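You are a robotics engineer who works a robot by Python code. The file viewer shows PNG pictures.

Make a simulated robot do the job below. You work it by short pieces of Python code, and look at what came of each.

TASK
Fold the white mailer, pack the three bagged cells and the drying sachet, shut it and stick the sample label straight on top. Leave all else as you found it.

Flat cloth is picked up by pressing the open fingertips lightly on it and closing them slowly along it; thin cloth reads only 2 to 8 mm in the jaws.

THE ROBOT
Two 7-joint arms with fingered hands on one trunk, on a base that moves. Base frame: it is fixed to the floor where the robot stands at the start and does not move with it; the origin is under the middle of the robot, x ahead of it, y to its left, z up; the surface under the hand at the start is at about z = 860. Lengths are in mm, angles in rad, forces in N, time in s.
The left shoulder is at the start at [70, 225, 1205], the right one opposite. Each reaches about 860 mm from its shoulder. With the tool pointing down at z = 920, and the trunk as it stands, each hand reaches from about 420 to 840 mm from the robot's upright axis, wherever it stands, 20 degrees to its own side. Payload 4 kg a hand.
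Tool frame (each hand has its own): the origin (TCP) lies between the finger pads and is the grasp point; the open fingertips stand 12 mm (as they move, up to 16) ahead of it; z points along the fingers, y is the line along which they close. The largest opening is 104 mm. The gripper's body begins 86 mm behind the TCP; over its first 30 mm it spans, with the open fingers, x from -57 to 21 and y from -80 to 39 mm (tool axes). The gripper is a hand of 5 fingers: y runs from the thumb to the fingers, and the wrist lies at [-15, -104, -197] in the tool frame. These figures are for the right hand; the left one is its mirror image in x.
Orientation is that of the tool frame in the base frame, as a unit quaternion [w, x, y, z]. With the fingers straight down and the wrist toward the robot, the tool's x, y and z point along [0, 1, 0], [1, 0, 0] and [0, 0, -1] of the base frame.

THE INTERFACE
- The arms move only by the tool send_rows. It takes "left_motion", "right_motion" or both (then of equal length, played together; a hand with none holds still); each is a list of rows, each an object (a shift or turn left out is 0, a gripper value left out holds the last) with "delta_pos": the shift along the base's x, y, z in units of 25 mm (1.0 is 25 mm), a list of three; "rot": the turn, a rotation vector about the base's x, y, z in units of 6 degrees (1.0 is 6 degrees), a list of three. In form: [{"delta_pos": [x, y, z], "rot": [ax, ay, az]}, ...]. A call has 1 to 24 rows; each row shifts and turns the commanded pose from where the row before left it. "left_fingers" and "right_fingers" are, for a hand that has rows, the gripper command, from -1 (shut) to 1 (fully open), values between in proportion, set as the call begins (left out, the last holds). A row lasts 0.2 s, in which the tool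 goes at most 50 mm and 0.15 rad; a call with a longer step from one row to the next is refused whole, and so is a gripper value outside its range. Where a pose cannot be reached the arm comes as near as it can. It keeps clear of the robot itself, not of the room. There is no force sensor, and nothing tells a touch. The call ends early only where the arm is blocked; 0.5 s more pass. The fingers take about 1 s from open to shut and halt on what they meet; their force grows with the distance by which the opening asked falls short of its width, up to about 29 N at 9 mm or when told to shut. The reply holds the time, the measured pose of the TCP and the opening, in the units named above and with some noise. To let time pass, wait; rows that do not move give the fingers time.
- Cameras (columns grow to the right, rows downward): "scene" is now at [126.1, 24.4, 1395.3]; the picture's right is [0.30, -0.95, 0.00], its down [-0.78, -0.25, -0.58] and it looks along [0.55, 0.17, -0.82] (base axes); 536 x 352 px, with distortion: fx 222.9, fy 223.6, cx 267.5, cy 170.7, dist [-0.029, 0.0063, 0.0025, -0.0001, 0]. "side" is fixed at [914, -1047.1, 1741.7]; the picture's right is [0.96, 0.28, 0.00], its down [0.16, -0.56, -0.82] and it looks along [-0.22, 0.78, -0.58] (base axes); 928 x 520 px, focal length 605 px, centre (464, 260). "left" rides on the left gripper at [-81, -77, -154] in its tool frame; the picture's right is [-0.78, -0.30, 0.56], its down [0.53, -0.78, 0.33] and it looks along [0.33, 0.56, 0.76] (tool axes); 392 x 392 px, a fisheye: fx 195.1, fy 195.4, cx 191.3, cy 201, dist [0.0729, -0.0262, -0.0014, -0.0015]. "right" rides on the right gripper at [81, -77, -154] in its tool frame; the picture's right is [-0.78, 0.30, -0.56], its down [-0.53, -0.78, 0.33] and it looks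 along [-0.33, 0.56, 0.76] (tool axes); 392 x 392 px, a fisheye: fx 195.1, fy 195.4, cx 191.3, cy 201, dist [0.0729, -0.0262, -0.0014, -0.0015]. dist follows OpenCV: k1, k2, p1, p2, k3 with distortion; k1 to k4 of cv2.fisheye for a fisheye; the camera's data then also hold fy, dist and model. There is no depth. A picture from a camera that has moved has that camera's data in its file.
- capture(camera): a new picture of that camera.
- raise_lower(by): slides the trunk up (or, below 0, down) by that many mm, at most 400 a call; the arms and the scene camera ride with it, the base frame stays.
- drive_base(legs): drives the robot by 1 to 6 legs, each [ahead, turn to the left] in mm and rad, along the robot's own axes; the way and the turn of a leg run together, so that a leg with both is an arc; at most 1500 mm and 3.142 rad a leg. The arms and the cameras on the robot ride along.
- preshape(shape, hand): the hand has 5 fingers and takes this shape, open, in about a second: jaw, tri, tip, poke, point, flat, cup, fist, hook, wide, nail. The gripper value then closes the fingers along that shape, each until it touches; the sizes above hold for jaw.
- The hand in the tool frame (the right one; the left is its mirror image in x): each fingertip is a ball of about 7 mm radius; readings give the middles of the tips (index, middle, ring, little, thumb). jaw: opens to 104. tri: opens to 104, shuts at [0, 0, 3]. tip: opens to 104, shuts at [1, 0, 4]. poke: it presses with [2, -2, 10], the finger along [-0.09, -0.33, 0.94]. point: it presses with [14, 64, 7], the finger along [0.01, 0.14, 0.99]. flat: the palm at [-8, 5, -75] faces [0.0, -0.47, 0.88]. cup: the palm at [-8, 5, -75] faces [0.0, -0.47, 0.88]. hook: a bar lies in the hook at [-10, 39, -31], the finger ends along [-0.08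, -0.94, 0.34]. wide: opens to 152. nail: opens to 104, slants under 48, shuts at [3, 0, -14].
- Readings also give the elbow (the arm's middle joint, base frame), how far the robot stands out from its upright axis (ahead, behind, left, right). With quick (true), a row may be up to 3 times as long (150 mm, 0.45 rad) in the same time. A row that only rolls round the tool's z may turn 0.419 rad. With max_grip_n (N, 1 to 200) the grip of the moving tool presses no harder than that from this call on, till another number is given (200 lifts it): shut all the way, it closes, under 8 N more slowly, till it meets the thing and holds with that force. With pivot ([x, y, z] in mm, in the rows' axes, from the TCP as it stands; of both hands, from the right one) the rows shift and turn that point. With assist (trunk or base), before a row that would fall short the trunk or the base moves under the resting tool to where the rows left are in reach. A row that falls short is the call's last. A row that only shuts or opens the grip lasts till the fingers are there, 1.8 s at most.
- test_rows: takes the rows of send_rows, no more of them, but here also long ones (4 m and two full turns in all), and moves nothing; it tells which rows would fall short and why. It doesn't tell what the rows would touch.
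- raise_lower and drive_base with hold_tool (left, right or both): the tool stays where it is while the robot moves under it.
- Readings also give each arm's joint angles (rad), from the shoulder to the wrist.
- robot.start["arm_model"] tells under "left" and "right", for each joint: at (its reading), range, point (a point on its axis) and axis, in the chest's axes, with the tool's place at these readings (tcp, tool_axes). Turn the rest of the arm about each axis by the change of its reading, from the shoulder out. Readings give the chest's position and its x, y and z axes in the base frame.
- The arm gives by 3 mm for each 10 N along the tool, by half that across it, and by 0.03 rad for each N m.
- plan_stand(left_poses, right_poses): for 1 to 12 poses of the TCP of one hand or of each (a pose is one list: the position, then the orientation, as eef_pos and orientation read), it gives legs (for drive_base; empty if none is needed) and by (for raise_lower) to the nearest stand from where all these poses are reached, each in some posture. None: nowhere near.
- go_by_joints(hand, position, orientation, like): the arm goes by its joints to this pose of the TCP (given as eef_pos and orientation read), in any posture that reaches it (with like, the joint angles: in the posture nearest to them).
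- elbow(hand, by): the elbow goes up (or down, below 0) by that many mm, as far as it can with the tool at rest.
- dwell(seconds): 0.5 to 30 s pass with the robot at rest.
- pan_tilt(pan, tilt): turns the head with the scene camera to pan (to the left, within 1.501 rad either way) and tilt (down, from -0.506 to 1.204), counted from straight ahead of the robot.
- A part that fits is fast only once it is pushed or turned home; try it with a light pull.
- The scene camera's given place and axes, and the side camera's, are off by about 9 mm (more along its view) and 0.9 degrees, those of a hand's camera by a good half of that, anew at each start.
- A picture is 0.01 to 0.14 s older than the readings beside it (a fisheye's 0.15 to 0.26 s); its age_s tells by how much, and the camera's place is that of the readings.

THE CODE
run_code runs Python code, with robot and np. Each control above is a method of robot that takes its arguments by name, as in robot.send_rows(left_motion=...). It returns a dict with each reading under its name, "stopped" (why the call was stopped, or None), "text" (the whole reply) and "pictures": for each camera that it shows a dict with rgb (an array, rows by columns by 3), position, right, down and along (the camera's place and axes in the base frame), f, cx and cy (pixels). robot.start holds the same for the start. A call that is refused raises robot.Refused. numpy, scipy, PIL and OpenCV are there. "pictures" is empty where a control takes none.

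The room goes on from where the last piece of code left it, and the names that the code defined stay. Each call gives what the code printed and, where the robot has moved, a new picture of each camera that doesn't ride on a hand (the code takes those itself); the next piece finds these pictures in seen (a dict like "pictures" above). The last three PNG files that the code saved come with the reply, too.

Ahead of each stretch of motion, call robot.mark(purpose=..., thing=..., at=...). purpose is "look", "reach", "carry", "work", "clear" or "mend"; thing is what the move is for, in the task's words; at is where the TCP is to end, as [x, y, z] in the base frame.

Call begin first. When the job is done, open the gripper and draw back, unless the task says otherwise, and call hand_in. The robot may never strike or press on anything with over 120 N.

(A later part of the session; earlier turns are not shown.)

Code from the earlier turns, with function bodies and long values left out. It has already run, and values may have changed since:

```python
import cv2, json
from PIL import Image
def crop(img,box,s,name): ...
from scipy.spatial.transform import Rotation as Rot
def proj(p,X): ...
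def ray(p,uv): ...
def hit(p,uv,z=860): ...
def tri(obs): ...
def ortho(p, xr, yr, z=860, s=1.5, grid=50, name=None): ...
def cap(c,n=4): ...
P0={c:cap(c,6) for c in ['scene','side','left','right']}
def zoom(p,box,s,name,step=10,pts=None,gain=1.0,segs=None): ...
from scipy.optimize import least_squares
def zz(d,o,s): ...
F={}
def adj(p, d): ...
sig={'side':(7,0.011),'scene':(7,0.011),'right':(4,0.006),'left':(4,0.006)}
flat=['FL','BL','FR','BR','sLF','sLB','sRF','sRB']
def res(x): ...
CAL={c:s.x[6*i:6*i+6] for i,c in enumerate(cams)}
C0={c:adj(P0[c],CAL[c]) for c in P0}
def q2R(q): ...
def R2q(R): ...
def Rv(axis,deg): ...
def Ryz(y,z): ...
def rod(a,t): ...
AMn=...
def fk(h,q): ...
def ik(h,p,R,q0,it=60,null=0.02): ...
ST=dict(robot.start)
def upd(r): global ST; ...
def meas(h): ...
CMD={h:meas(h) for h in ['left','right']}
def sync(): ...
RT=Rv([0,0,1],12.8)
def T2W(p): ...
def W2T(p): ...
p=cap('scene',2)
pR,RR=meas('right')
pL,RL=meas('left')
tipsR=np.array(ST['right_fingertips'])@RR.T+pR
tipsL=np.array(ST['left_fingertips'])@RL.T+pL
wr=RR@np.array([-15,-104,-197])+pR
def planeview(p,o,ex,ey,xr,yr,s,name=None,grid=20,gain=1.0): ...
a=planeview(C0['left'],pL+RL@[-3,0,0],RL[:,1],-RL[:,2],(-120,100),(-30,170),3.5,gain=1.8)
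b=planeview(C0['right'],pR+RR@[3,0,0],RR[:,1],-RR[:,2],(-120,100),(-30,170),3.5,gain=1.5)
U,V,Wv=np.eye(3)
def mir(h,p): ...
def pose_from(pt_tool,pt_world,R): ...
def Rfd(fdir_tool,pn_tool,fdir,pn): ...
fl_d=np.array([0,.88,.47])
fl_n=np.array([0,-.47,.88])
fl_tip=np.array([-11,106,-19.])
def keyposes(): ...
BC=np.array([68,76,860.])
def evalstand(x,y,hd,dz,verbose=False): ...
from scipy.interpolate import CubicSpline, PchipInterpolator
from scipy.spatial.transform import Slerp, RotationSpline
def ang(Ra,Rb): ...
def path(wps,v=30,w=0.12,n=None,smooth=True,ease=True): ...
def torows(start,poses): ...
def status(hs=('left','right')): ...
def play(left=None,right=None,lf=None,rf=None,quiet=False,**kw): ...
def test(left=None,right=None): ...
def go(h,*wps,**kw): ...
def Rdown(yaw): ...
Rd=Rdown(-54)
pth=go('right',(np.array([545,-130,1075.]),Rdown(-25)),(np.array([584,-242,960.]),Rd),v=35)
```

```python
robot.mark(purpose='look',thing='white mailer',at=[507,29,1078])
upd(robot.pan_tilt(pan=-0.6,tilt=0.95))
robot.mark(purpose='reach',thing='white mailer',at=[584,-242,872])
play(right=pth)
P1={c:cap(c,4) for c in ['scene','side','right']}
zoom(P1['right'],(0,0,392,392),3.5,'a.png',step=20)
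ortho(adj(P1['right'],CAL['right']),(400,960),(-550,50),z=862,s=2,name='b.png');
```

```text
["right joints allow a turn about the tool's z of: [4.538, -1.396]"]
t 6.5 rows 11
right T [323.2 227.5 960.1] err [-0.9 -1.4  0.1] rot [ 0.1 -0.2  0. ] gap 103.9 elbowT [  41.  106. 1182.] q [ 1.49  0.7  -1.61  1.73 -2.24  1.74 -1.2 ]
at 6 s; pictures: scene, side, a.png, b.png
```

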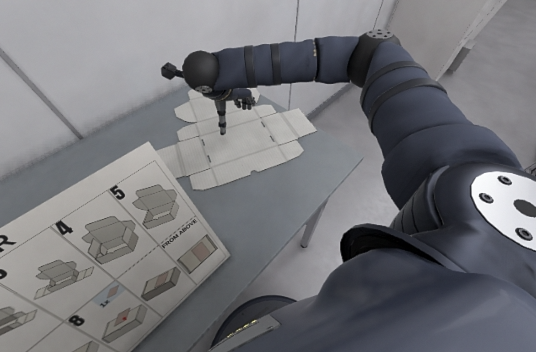

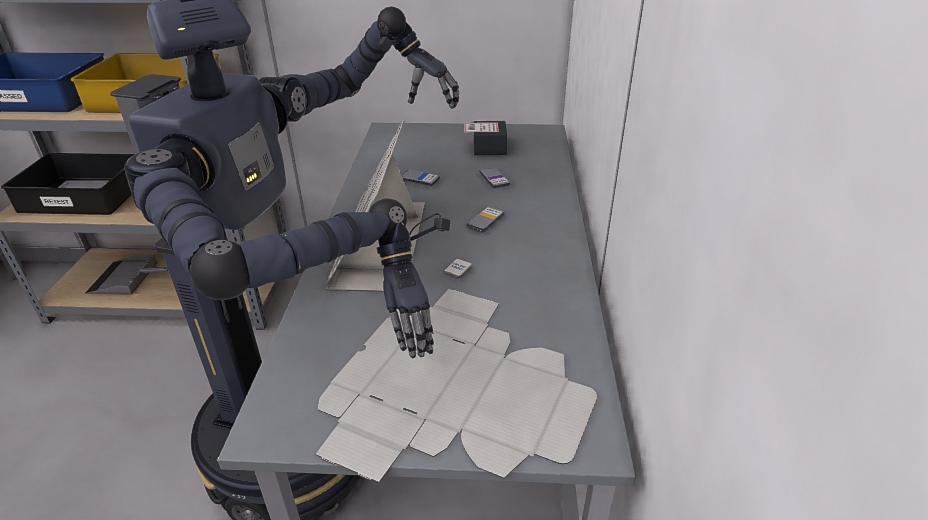

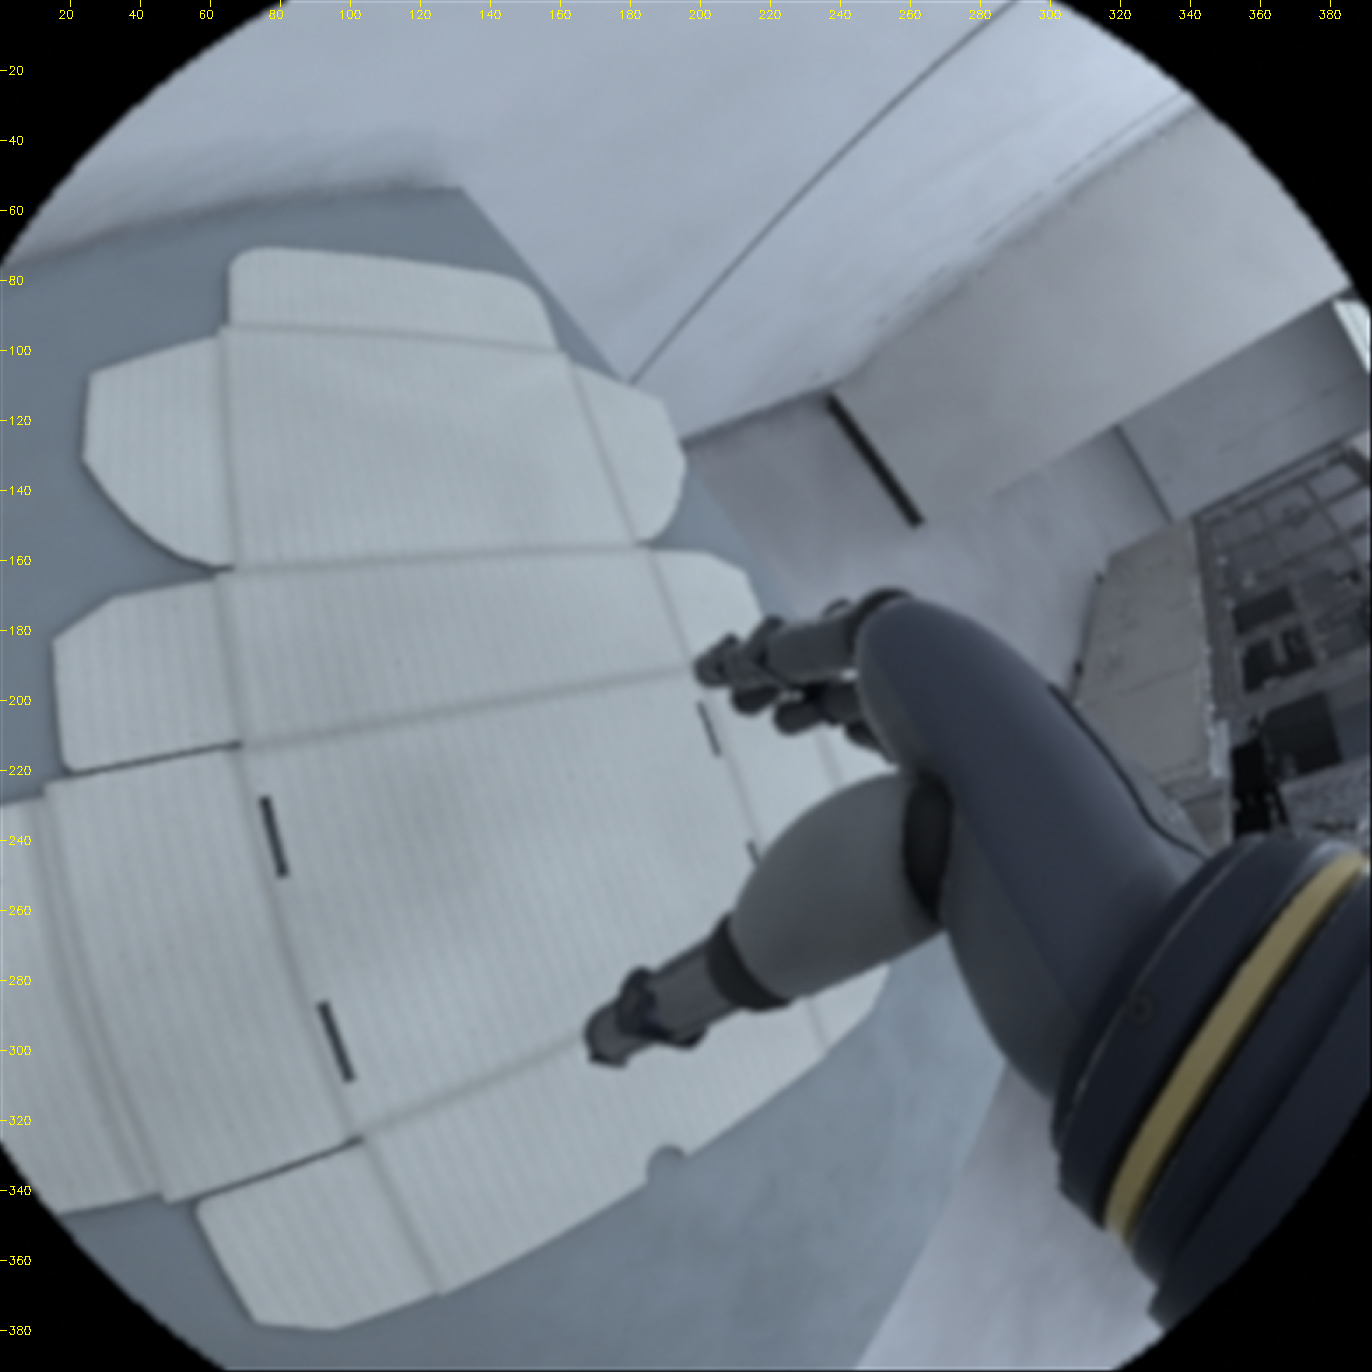

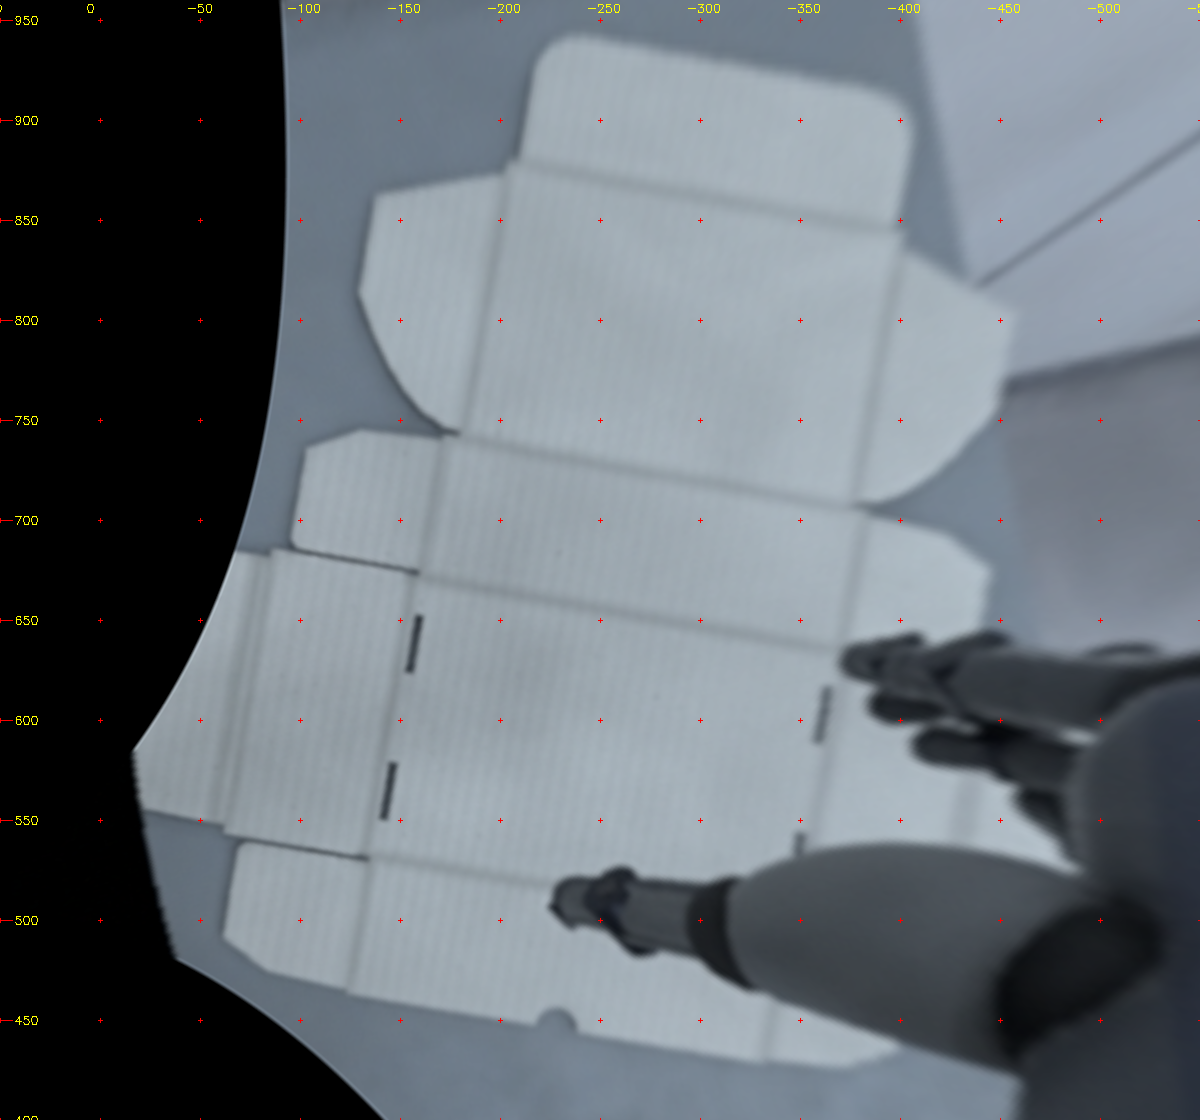

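```python
P1['pose']=meas('right'); P1['tips']=np.array(ST['right_fingertips'])@P1['pose'][1].T+P1['pose'][0]
sc=adj(P1['scene'],CAL['scene'])
zoom(sc,(140,80,380,210),6,'a.png',pts=proj(sc,P1['tips']),gain=1.2)
zoom(C0['side']|{'rgb':P1['side']['rgb']},(370,290,460,370),10,'b.png',pts=proj(C0['side'],P1['tips']),gain=1.2)
a=zoom(P0['left'],(300,20,392,150),7,None,gain=1.3); b=zoom(p,(0,150,160,330),7*130/180,None)
Image.fromarray(np.hstack([a[:905],b[:905]])).save('c.png'); P_r0=p
```

```text
at 6 s; pictures: a.png, b.png, c.png
```

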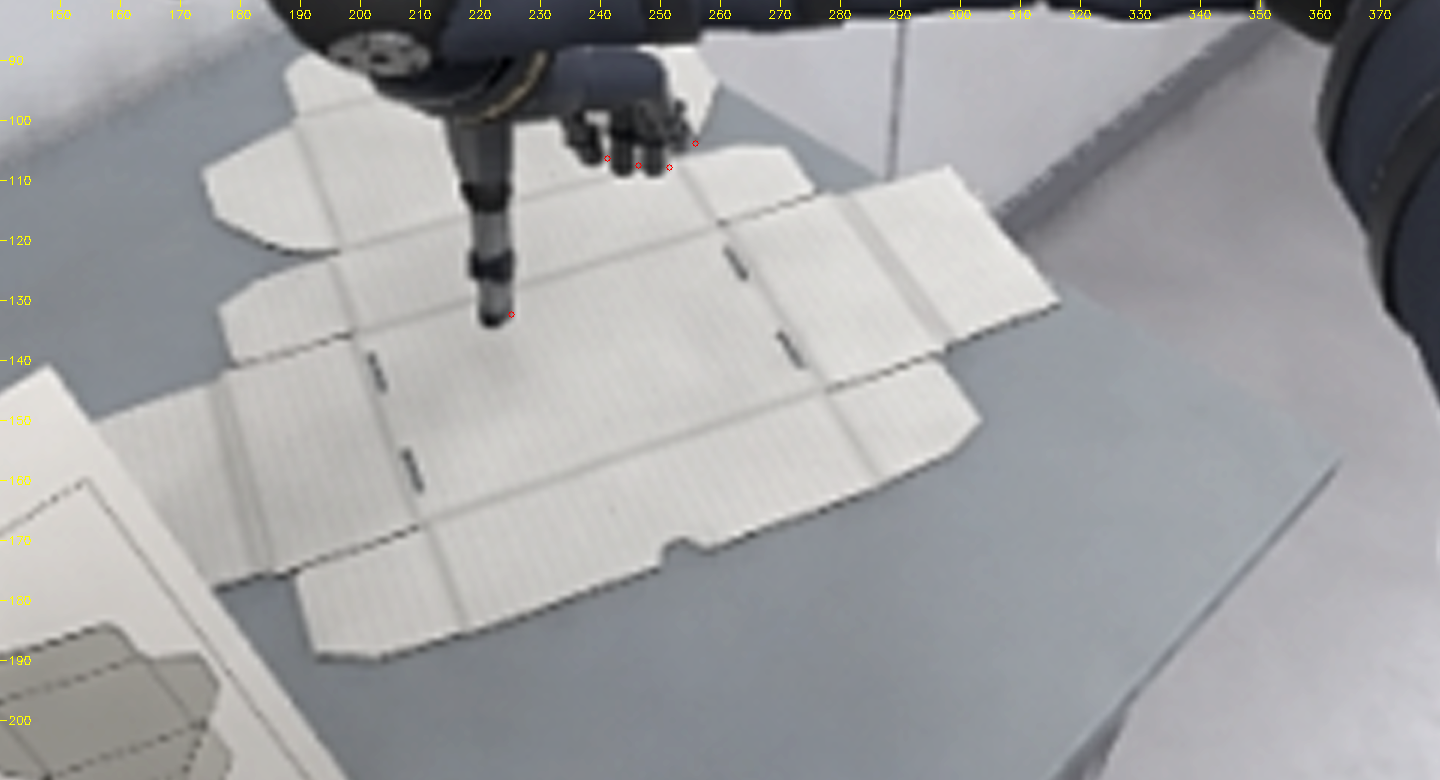

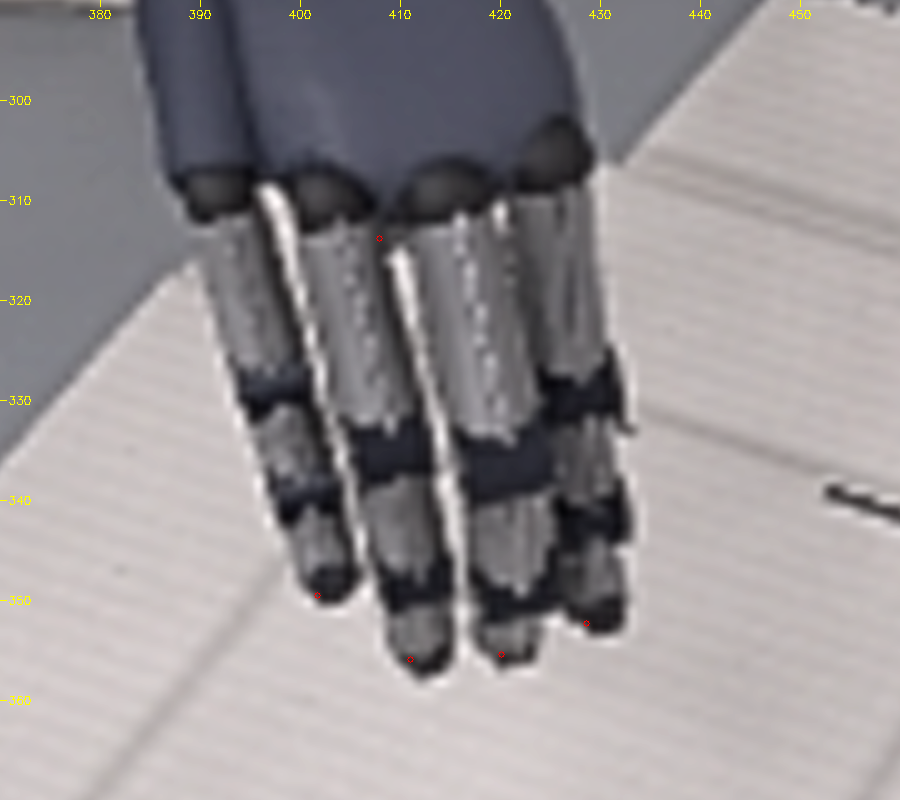

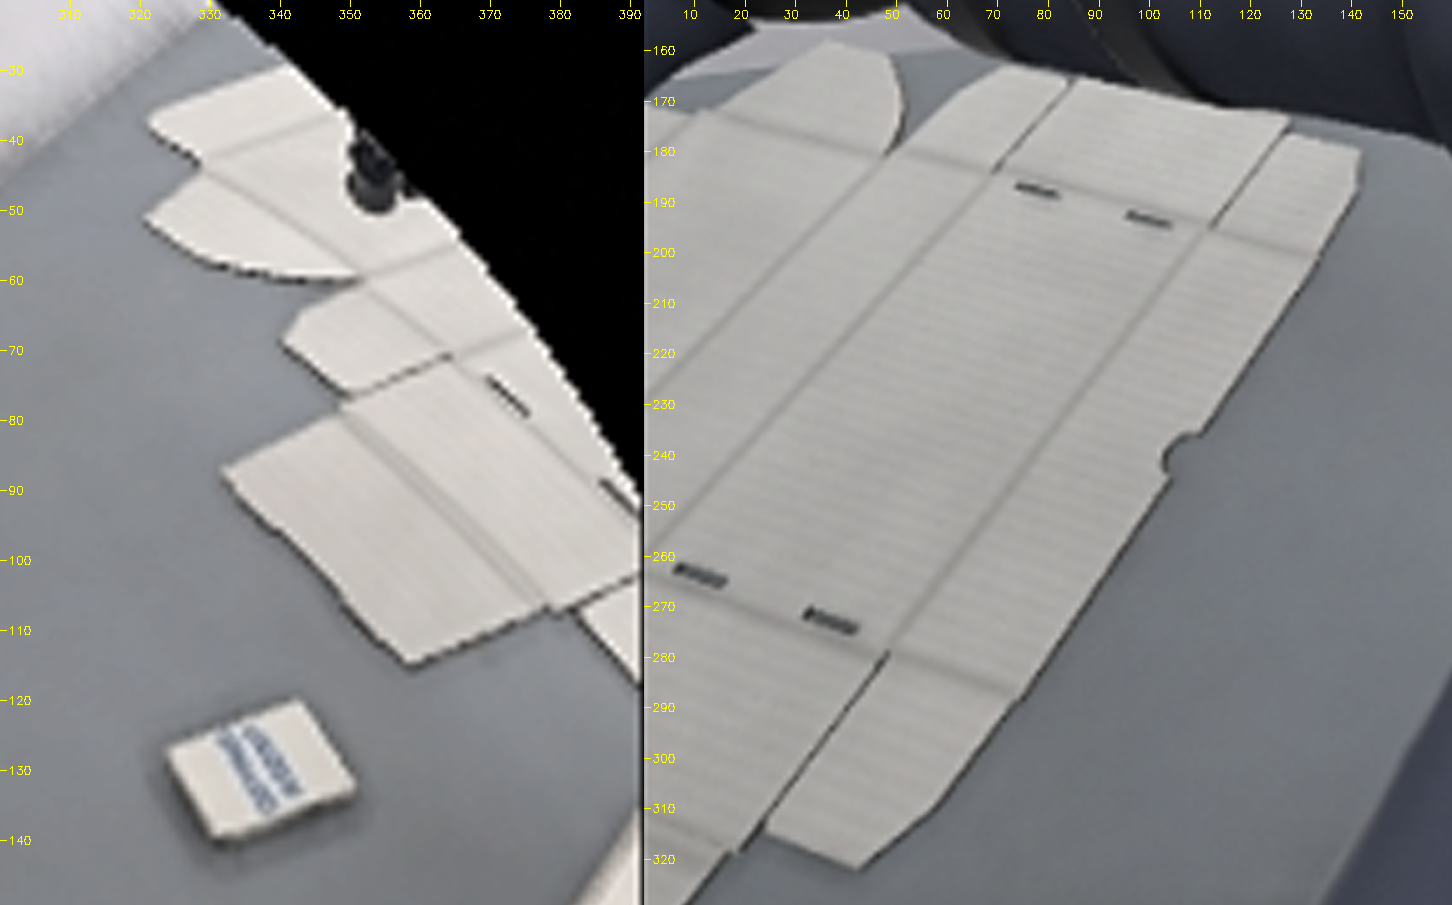

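```python
s2=7*130/180
OBS=[('side',P0['side'],dict(F['side'])),('scene',P0['scene'],dict(F['scene'])),('right',P0['right'],dict(F['right']))]
OBS[0][2].update(zz(dict(tFR=(371,780),tBR=(1078,806)),(0,0),1.7)); OBS[0][2].update(zz(dict(i1=(597,605),m1=(510,637),r1=(420,647),l1=(327,573)),(370,290),10)); OBS[0][2].update(zz(dict(th0=(458,885),thL0=(563,82)),(340,90),8))
OBS[2][2].update(zz(dict(th0=(610,1038),i0=(715,667)),(0,0),3.5))
OBS.append(('right',P1['right'],zz(dict(FL=(362,1138),BL=(242,744),sLB=(274,837),sLF=(337,1041),sRB=(708,728),notch=(663,1147),dL1=(91,374),dL0=(83,458),dR1=(660,397),dR0=(686,462),hL=(235,569),hR=(640,545),tL=(221,326),tR=(567,353),eFL1=(257,1323),tBR=(460,187),th1=(610,1038),i1=(715,667),eBL1=(53,640),eBL2=(113,598),eBR1=(745,572)),(0,0),3.5)))
OBS.append(('scene',P1['scene'],zz(dict(FL=(421,526),BL=(353,333),FR=(824,392),BR=(721,224),sLF=(413,471),sLB=(377,372),sRF=(790,349),sRB=(736,263),iRF=(1060,303),iRB=(950,165),eFR1=(981,420),eFL1=(315,657),notch=(680,539),dL1=(202,172),dL0=(213,213),hL=(340,250),eBL1=(218,307),eBR1=(783,148),tFR=(1342,455),th1=(494,314),i1=(588,153),m1=(622,162),r1=(654,163)),(140,80),6)))
OBS.append(('scene',P_r0,zz(dict(FL=(888-644,652),FR=(1210-644,230),BR=(994-644,172),sLF=(831-644,621),sLB=(700-644,575),sRF=(1149-644,219),sRB=(1038-644,190),eFL1=(859-644,869),eFR1=(1362-644,150),hR=(886-644,155),dR1=(829-644,42)),(0,150),s2)))
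OBS.append(('left',P0['left'],zz(dict(BL=(451,356),sLB=(508,396),iLB=(221,471),iLF=(412,665),eBL1=(281,343),dL1=(143,218),hL=(360,278),thR=(375,195)),(300,20),7)))
OBS[-1][2].update(zz(dict(thL0=(808,672)),(100,200),7))
KN=dict(i1=P1['tips'][0],m1=P1['tips'][1],r1=P1['tips'][2],l1=P1['tips'][3],th1=P1['tips'][4],th0=tipsR[4],i0=tipsR[0],thL0=tipsL[4],thR=tipsR[4])
def BA(OBS,KN,flat,table,z0=(862,4)):
    cams=['side','scene','right','left']
    allk={}
    for c,p,f in OBS:
        for k in f: allk.setdefault(k,[]).append((adj(p,CAL[c]),f[k]))
    names=[k for k in allk if k not in KN and len(allk[k])>1]
    X0=np.array([tri(allk[k])[0] for k in names])
    def res(x,detail=False):
        r=[]; X=dict(zip(names,x[25:].reshape(-1,3))); X.update(KN)
        for i,c in enumerate(cams): d=x[6*i:6*i+6]; r+=list(d[:3]/sig[c][0])+list(d[3:]/sig[c][1])
        for c,p,f in OBS:
            i=cams.index(c); q=adj(p,x[6*i:6*i+6]); ks=[k for k in f if k in X]
            e=proj(q,np.array([X[k] for k in ks]))-np.array([f[k] for k in ks]); w=np.array([0.8 if k in KN else 0.4 for k in ks])
            if detail: print(c,'rms',np.sqrt((e**2).mean()).round(2),[(k,e[j].round(1).tolist()) for j,k in enumerate(ks) if np.abs(e[j]).max()>1])
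            r+=list((e/w[:,None]).ravel())
        for k in names:
            if k in flat: r.append((X[k][2]-x[24])/0.3)
            if k in table: r.append((X[k][2]-x[24]+2)/1)
        r.append((x[24]-z0[0])/z0[1]); return np.array(r)
    s=least_squares(res,np.r_[np.concatenate([CAL[c] for c in cams]),862,X0.ravel()],loss='soft_l1',f_scale=2)
    res(s.x,True); print(s.x[:24].reshape(4,6),s.x[24])
    return {c:s.x[6*i:6*i+6] for i,c in enumerate(cams)},dict(zip(names,s.x[25:].reshape(-1,3)))
CAL,XB=BA(OBS,KN,flat,['tFR','tBR'])
cen=np.mean([XB[k] for k in ['sLF','sLB','sRF','sRB']],0); vv=XB['sLF']+XB['sLB']-XB['sRF']-XB['sRB']; yaw0=np.degrees(np.arctan2(vv[1],vv[0]))-90
print(cen,yaw0); Rb0=Rv(Wv,yaw0)
for k in XB: print(k,((XB[k]-cen)@Rb0).round(1),XB[k].round(1))
```

```text
side rms 0.33 [('notch', [-0.6, 1.2]), ('r1', [0.3, -1.3])]
scene rms 0.31 [('tL', [-1.2, -0.2])]
right rms 1.5 [('FL', [5.8, 3.5]), ('notch', [1.1, -0.2]), ('th0', [0.6, -3.3])]
right rms 0.59 [('th1', [0.2, -3.1]), ('i1', [-1.2, 0.3])]
scene rms 0.34 [('notch', [-1.4, -0.1])]
scene rms 0.26 []
left rms 14.06 [('thR', [52.5, 28.4])]
[[ -0.873   4.402 -11.728   0.     -0.004   0.013]
 [  9.665   6.951  12.535   0.013  -0.01   -0.009]
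 [ -4.977  -2.551  -8.488  -0.01    0.006  -0.004]
 [ -0.768   4.508   2.594   0.009   0.003   0.01 ]] 862.9018135623985
[ 584.353 -250.522  862.967] -9.835872196084239
FL [-72.  108.5  -0.2] [ 532.  -131.3  862.8]
BL [ 72.2 108.4  -0.2] [ 674.  -156.1  862.8]
FR [ -72.8 -109.2    0. ] [ 493.9 -345.7  863. ]
BR [  72.1 -108.7   -0.1] [ 636.8 -369.9  862.9]
sLF [-37. 104.  -0.] [ 565.7 -141.7  862.9]
sLB [ 37.  104.4  -0.1] [ 638.6 -154.   862.9]
sRF [ -37.3 -104.3    0.1] [ 529.8 -346.9  863.1]
sRB [  37.3 -104.1   -0. ] [ 603.3 -359.4  862.9]
iLF [-65.6 257.9  -1.4] [563.7  14.8 861.6]
iLB [ 64.  257.7  -1.5] [691.4  -7.5 861.5]
iRF [ -64.7 -256.4    1. ] [ 476.8 -492.2  863.9]
iRB [  64.7 -257.6    0. ] [ 604.1 -515.4  863. ]
eFR1 [-123.4 -173.3    0.2] [ 433.2 -400.2  863.2]
eBR0 [  75.5 -173.5    0.6] [ 629.1 -434.4  863.6]
eBR1 [ 123.3 -174.    -0.5] [ 676.1 -443.1  862.5]
eBR2 [ 136.9 -148.2    0.4] [ 693.9 -419.9  863.3]
notch [-130.5    1.1    2.6] [ 456.  -227.2  865.6]
dR1 [ 250.4 -161.6   -0.8] [ 803.5 -452.5  862.2]
dR0 [ 202.5 -161.7   -1. ] [ 756.2 -444.4  861.9]
dL1 [249.6 160.5  -0.1] [ 857.7 -135.   862.9]
dL0 [202.5 160.9  -0.3] [ 811.3 -126.6  862.7]
hL [143.1 100.4  -1. ] [ 742.5 -176.   861.9]
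hR [ 142.1 -101.6    0.1] [ 707.  -374.9  863. ]
tL [278.   98.1   0.3] [ 875.  -201.3  863.2]
tR [ 279.3 -100.1   -1. ] [ 842.5 -396.9  862. ]
eFL1 [-124.1  173.5   -0.9] [491.7 -58.4 862.1]
tFR [-214.8 -334.9   -3.6] [ 315.5 -543.8  859.4]
tBR [445.2 -62.7  -2.3] [1012.3 -388.4  860.7]
eBL1 [123.4 173.4  -0.9] [ 735.6 -100.8  862.1]
at 6 s; pictures: none, as the robot has not moved
```

```python
TO=np.array([315.5,-543.8,0]); RT=Rv(Wv,12.57); ZT=860.5
def cam(c,n=3): return adj(cap(c,n),CAL[c])
A_,B_,BW,H_=72,111.5,108.5,70
def hinge(o,axis,deg):
    R=Rv(axis,deg); M=np.eye(4); M[:3,:3]=R; M[:3,3]=np.asarray(o,float)-R@np.asarray(o,float); return M
ANG0=dict(front=0,back=0,lid=0,tuck=0,eFL=0,eFR=0,eBL=0,eBR=0,dL=0,dR=0,oL=0,oR=0,sL=0,sR=0,iL=0,iR=0)
def panels(a):
    a={**ANG0,**a}; Pn={}
    def add(n,M,pts): q=np.array([[x,y,0,1.] for x,y in pts]); Pn[n]=(q@M.T)[:,:3]
    I=np.eye(4); add('base',I,[(-A_,-B_),(A_,-B_),(A_,B_),(-A_,B_)])
    Mf=hinge([-A_,0,0],V,a['front']); add('front',Mf,[(-A_,-BW),(-141,-BW),(-141,-10),(-132,-5),(-132,5),(-141,10),(-141,BW),(-A_,BW)])
    Mb=hinge([A_,0,0],-V,a['back']); add('back',Mb,[(A_,-BW),(142.5,-BW),(142.5,BW),(A_,BW)])
    Ml=Mb@hinge([142.5,0,0],-V,a['lid']); add('lid',Ml,[(142.5,-98),(279,-98),(279,98),(142.5,98)])
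    add('tuck',Ml@hinge([279,0,0],-V,a['tuck']),[(279,-96),(325,-96),(337,-90),(343,-76),(343,76),(337,90),(325,96),(279,96)])
    for s,n in ((1,'L'),(-1,'R')):
        add('eF'+n,Mf@hinge([0,s*BW,0],s*U,a['eF'+n]),[(-74,s*BW),(-75,s*173.5),(-123.5,s*173.5),(-137,s*148),(-140,s*BW)])
        add('eB'+n,Mb@hinge([0,s*BW,0],s*U,a['eB'+n]),[(74,s*BW),(75,s*173.5),(123.5,s*173.5),(137,s*148),(140,s*BW)])
        add('d'+n,Ml@hinge([0,s*98,0],s*U,a['d'+n]),[(144,s*98),(148,s*115),(160,s*133),(178,s*149),(202.5,s*161),(250,s*161),(272,s*98)])
        Mo=hinge([0,s*B_,0],s*U,a['o'+n]); add('o'+n,Mo,[(-71,s*B_),(-71,s*182.5),(71,s*182.5),(71,s*B_)])
        Ms=Mo@hinge([0,s*182.5,0],s*U,a['s'+n]); add('s'+n,Ms,[(-68,s*182.5),(-68,s*190),(68,s*190),(68,s*182.5)])
        add('i'+n,Ms@hinge([0,s*190,0],s*U,a['i'+n]),[(-68,s*190),(-64.7,s*257.5),(64.7,s*257.5),(68,s*190)])
        for u in (-37,37): add('slot%s%d'%(n,u),I,[(u-14,s*104.2),(u+14,s*104.2)])
    return Pn
BOX=dict(c=np.array([584.4,-250.5,862.9]),yaw=-9.84,a={})
def RB(): return Rv(Wv,BOX['yaw'])
def B2W(p): return BOX['c']+np.asarray(p,float)@RB().T
def W2B(p): return (np.asarray(p,float)-BOX['c'])@RB()
def boxsegs(p,only=None):
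    out=[]
    for n,q in panels(BOX['a']).items():
        if only and n not in only: continue
        q=np.vstack([q,q[:1]]); d=np.vstack([np.linspace(q[i],q[i+1],6) for i in range(len(q)-1)]); out.append(proj(p,B2W(d)))
    return out
def tablesegs(p): return [proj(p,np.array([T2W(x) for x in np.linspace(a,b,25)])) for a,b in (([0,0,ZT],[500,0,ZT]),([0,0,ZT],[0,500,ZT]))]
robot.mark(purpose='reach',thing='white mailer',at=[584,-250,871])
Rp=Rdown(-54)@Rv(U,-1.3)
print((np.array(ST['right_fingertips'])@Rp.T).round(1))
```

```text
[[ 39.1 -43.5  -2.3]
 [ 26.2 -54.3  -3.3]
 [ 12.1 -63.6   0.9]
 [ -1.6 -70.9  20.7]
 [-35.   48.   -3.1]]
at 6 s; pictures: none, as the robot has not moved
```

```python
play(right=go('right',(np.array([584.4,-250.5,885.]),Rp),(np.array([584.4,-250.5,870.5]),Rp),v=20))
print(ST['right_fingertips']); 
def tipsW(h): p,R=meas(h); return np.array(ST[h+'_fingertips'])@R.T+p
print(tipsW('right').round(1))
pr=cam('right'); zoom(pr,(0,0,392,392),3.5,'a.png',step=20,segs=boxsegs(pr)+tablesegs(pr));
```

```text
["right joints allow a turn about the tool's z of: [4.538, -1.571]"]
t 8.0 rows 6
right T [325.9 226.7 873.2] err [-0.3 -1.1  2.7] rot [-0.1 -0.1  0.3] gap 104.0 elbowT [  45.  123. 1147.] q [ 1.36  0.68 -1.7   1.66 -2.38  1.6  -1.12]
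[[6.1, 58.1, 3.6], [-10.7, 59.2, 4.6], [-27.6, 58.6, 0.4], [-43.0, 56.9, -19.4], [0.2, -60.3, 1.7]]
[[ 623.6 -294.9  871.1]
 [ 610.7 -305.7  870.1]
 [ 596.7 -315.2  874.3]
 [ 583.  -322.5  894. ]
 [ 548.8 -202.9  870. ]]
at 8 s; pictures: scene, side, a.png
```

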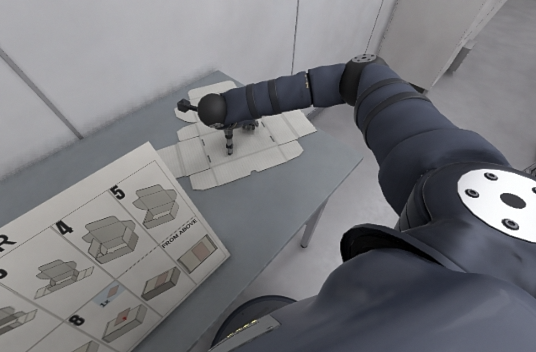

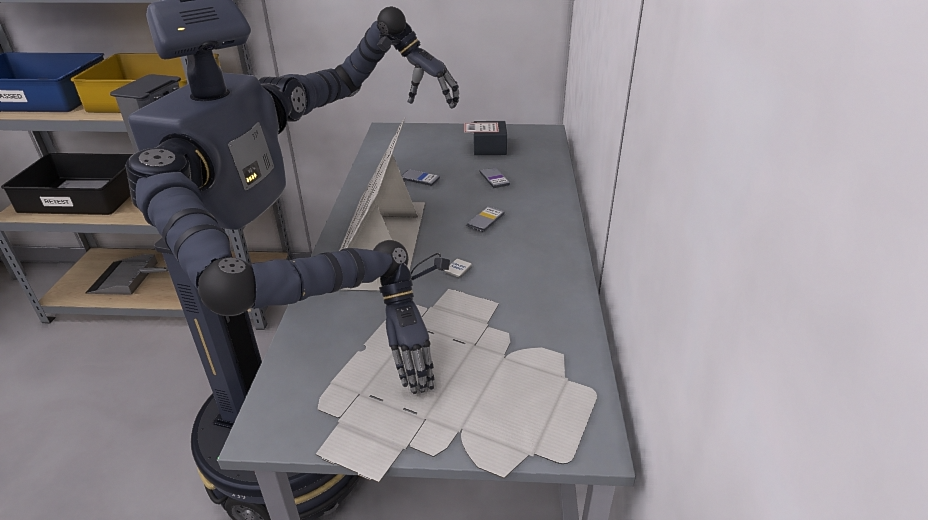

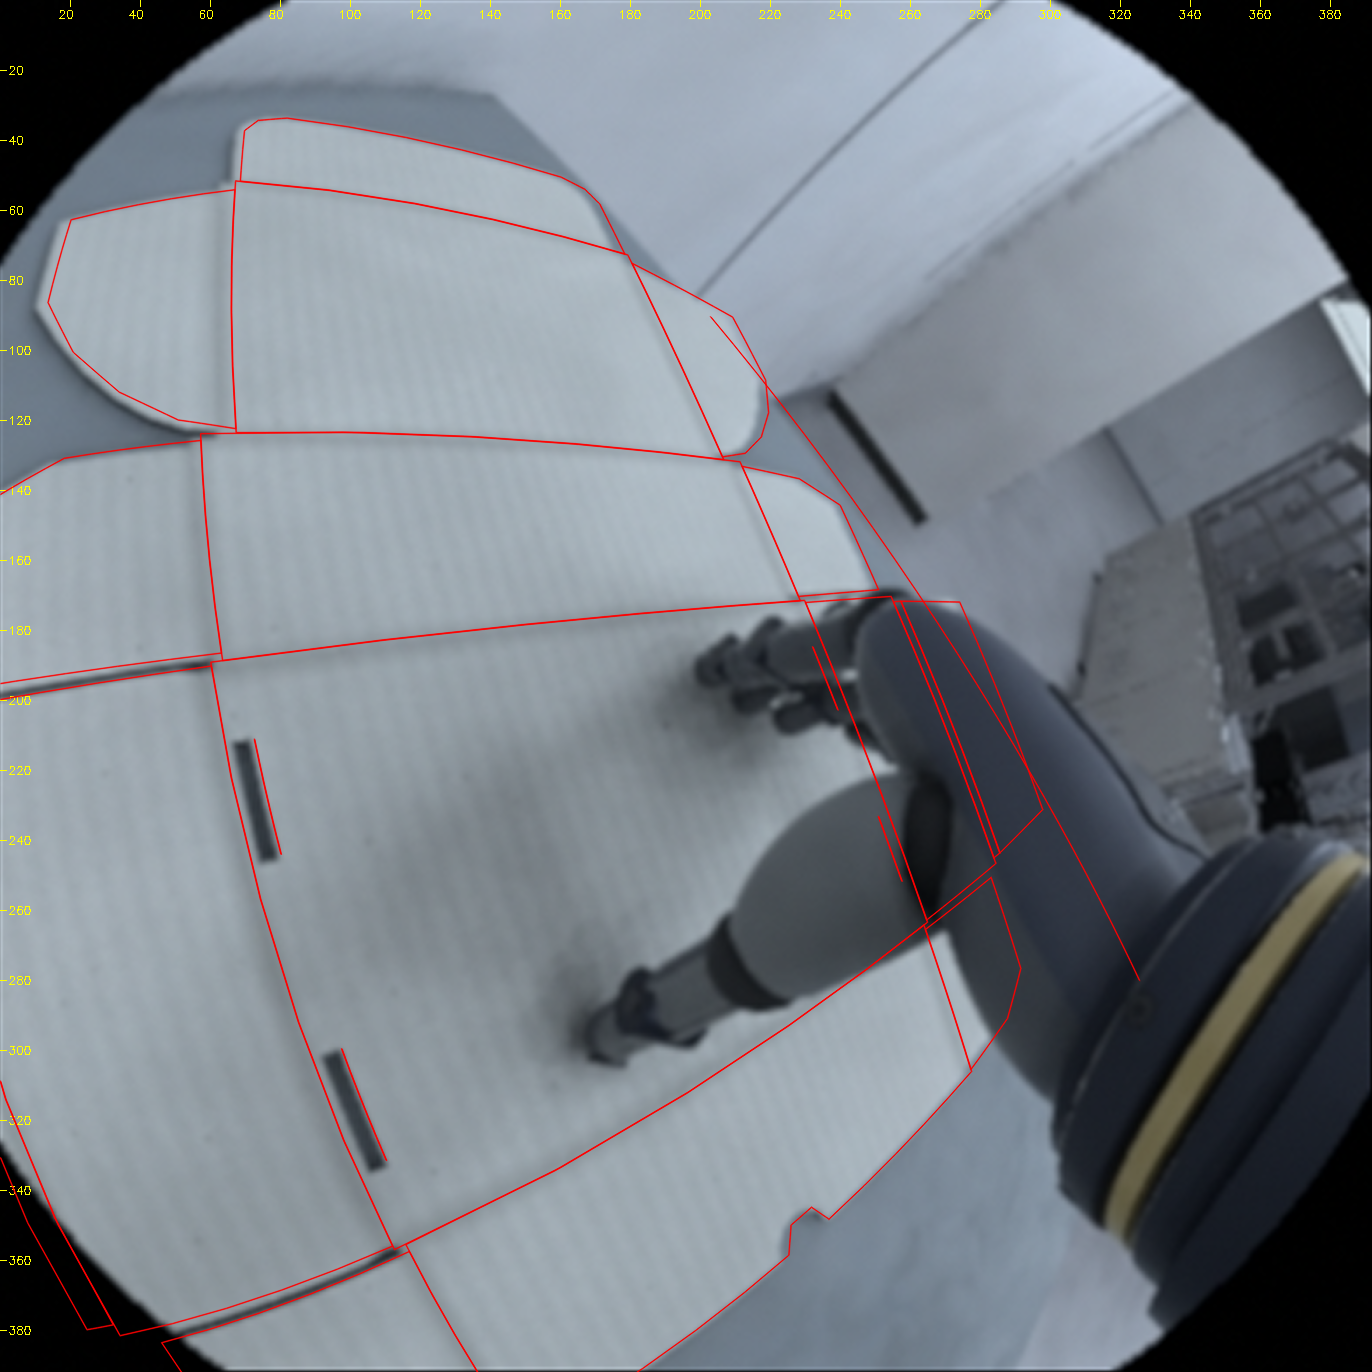

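```python
S=adj(P0['side'],CAL['side'])
stand=[W2T(hit(S,uv,ZT)) for uv in [(326,288.5),(404.5,291),(424.5,202)]]; print(np.round(stand))
c0=BOX['c'].copy(); y0=BOX['yaw']; c1=T2W([70,78,862.9]); y1=12.57
p0,R0=CMD['right']; wp=[]; cl=1e9
for s_ in np.linspace(0,1,11):
    c=c0+(c1-c0)*s_; yy=(y1-y0)*s_**1.3; Rr=Rv(Wv,yy)
    wp.append((c+Rr@(p0-c0),Rr@R0))
    pts=np.vstack(list(panels({}).values()))@Rv(Wv,y0+yy).T+c; t=W2T(pts)
    dx=np.maximum(np.maximum(stand[0][0]-t[:,0],t[:,0]-stand[1][0]),0); dy=np.maximum(stand[1][1]-t[:,1],0); cl=min(cl,np.hypot(dx,dy).min())
print('clearance',cl)
pth=path(wp,v=18); test(right=pth)
```

```text
[[ 73. 481. 861.]
 [262. 479. 861.]
 [264. 898. 861.]]
clearance 31.097287531745657
every row is in reach
right fingertips at the last pose, as now bent (base frame): [[420.0, -479.0, 869.0], [412.0, -494.0, 868.0], [403.0, -508.0, 872.0], [393.0, -519.0, 891.0], [317.0, -422.0, 867.0]]
at 8 s; pictures: scene, side
```

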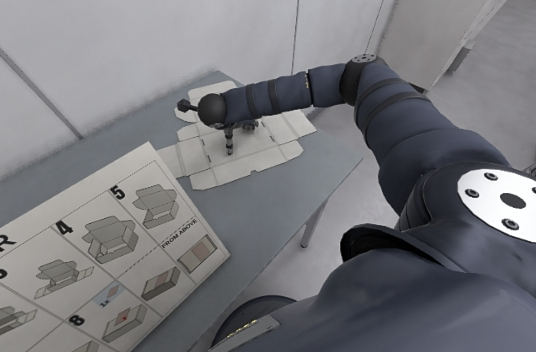

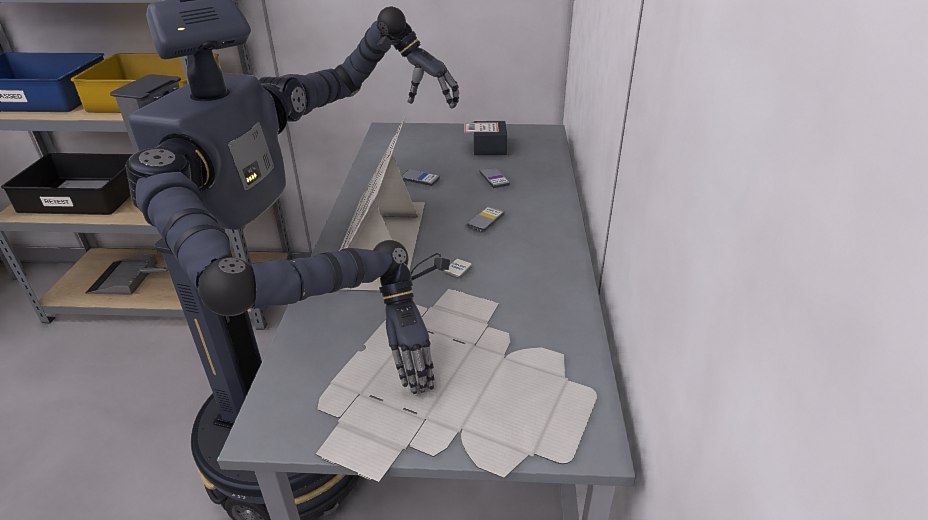

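```python
robot.mark(purpose='carry',thing='white mailer',at=[float(x) for x in wp[-1][0].round()])
play(right=pth)
BOX['c']=c1; BOX['yaw']=y1
def look(cs=('scene','side'),name='a.png',s=None,pad=20,model=True,gain=1.15):
    ims=[]; global LAST
    for c in cs:
        q=cam(c); LAST[c]=q; sg=boxsegs(q)
        if c in ('left','right'): box=(0,0,392,392)
        else:
            a=np.vstack(sg); a=a[np.isfinite(a).all(1)]; h_,w_=q['rgb'].shape[:2]
            box=(int(max(0,a[:,0].min()-pad)),int(max(0,a[:,1].min()-pad)),int(min(w_,a[:,0].max()+pad)),int(min(h_,a[:,1].max()+pad)))
        sc_=min(800/(box[3]-box[1]),1000/(box[2]-box[0])) if s is None else s
        print(c,'box',box,'scale',round(sc_,3)); ims.append(zoom(q,box,sc_,None,step=20,segs=(sg+tablesegs(q)) if model else None,gain=gain))
    hh=max(i.shape[0] for i in ims); Image.fromarray(np.hstack([np.pad(i,((0,hh-i.shape[0]),(0,4),(0,0))) for i in ims])).save(name)
LAST={}
look(('right',),s=3); look(('scene','side'),'b.png')
```

```text
["right joints allow a turn about the tool's z of: [5.236, -0.698]"]
t 12.0 rows 18
right T [ 71.9  76.4 869.3] err [ 1.9 -1.6 -1.2] rot [-0.1 -0.2  0. ] gap 99.8 elbowT [-274.   52. 1211.] q [ 1.23  1.73 -1.83  2.28 -2.71  0.97 -1.55]
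right box (0, 0, 392, 392) scale 3
scene box (214, 76, 414, 250) scale 4.598
side box (141, 307, 480, 520) scale 2.95
at 12 s; pictures: scene, side, a.png, b.png
```

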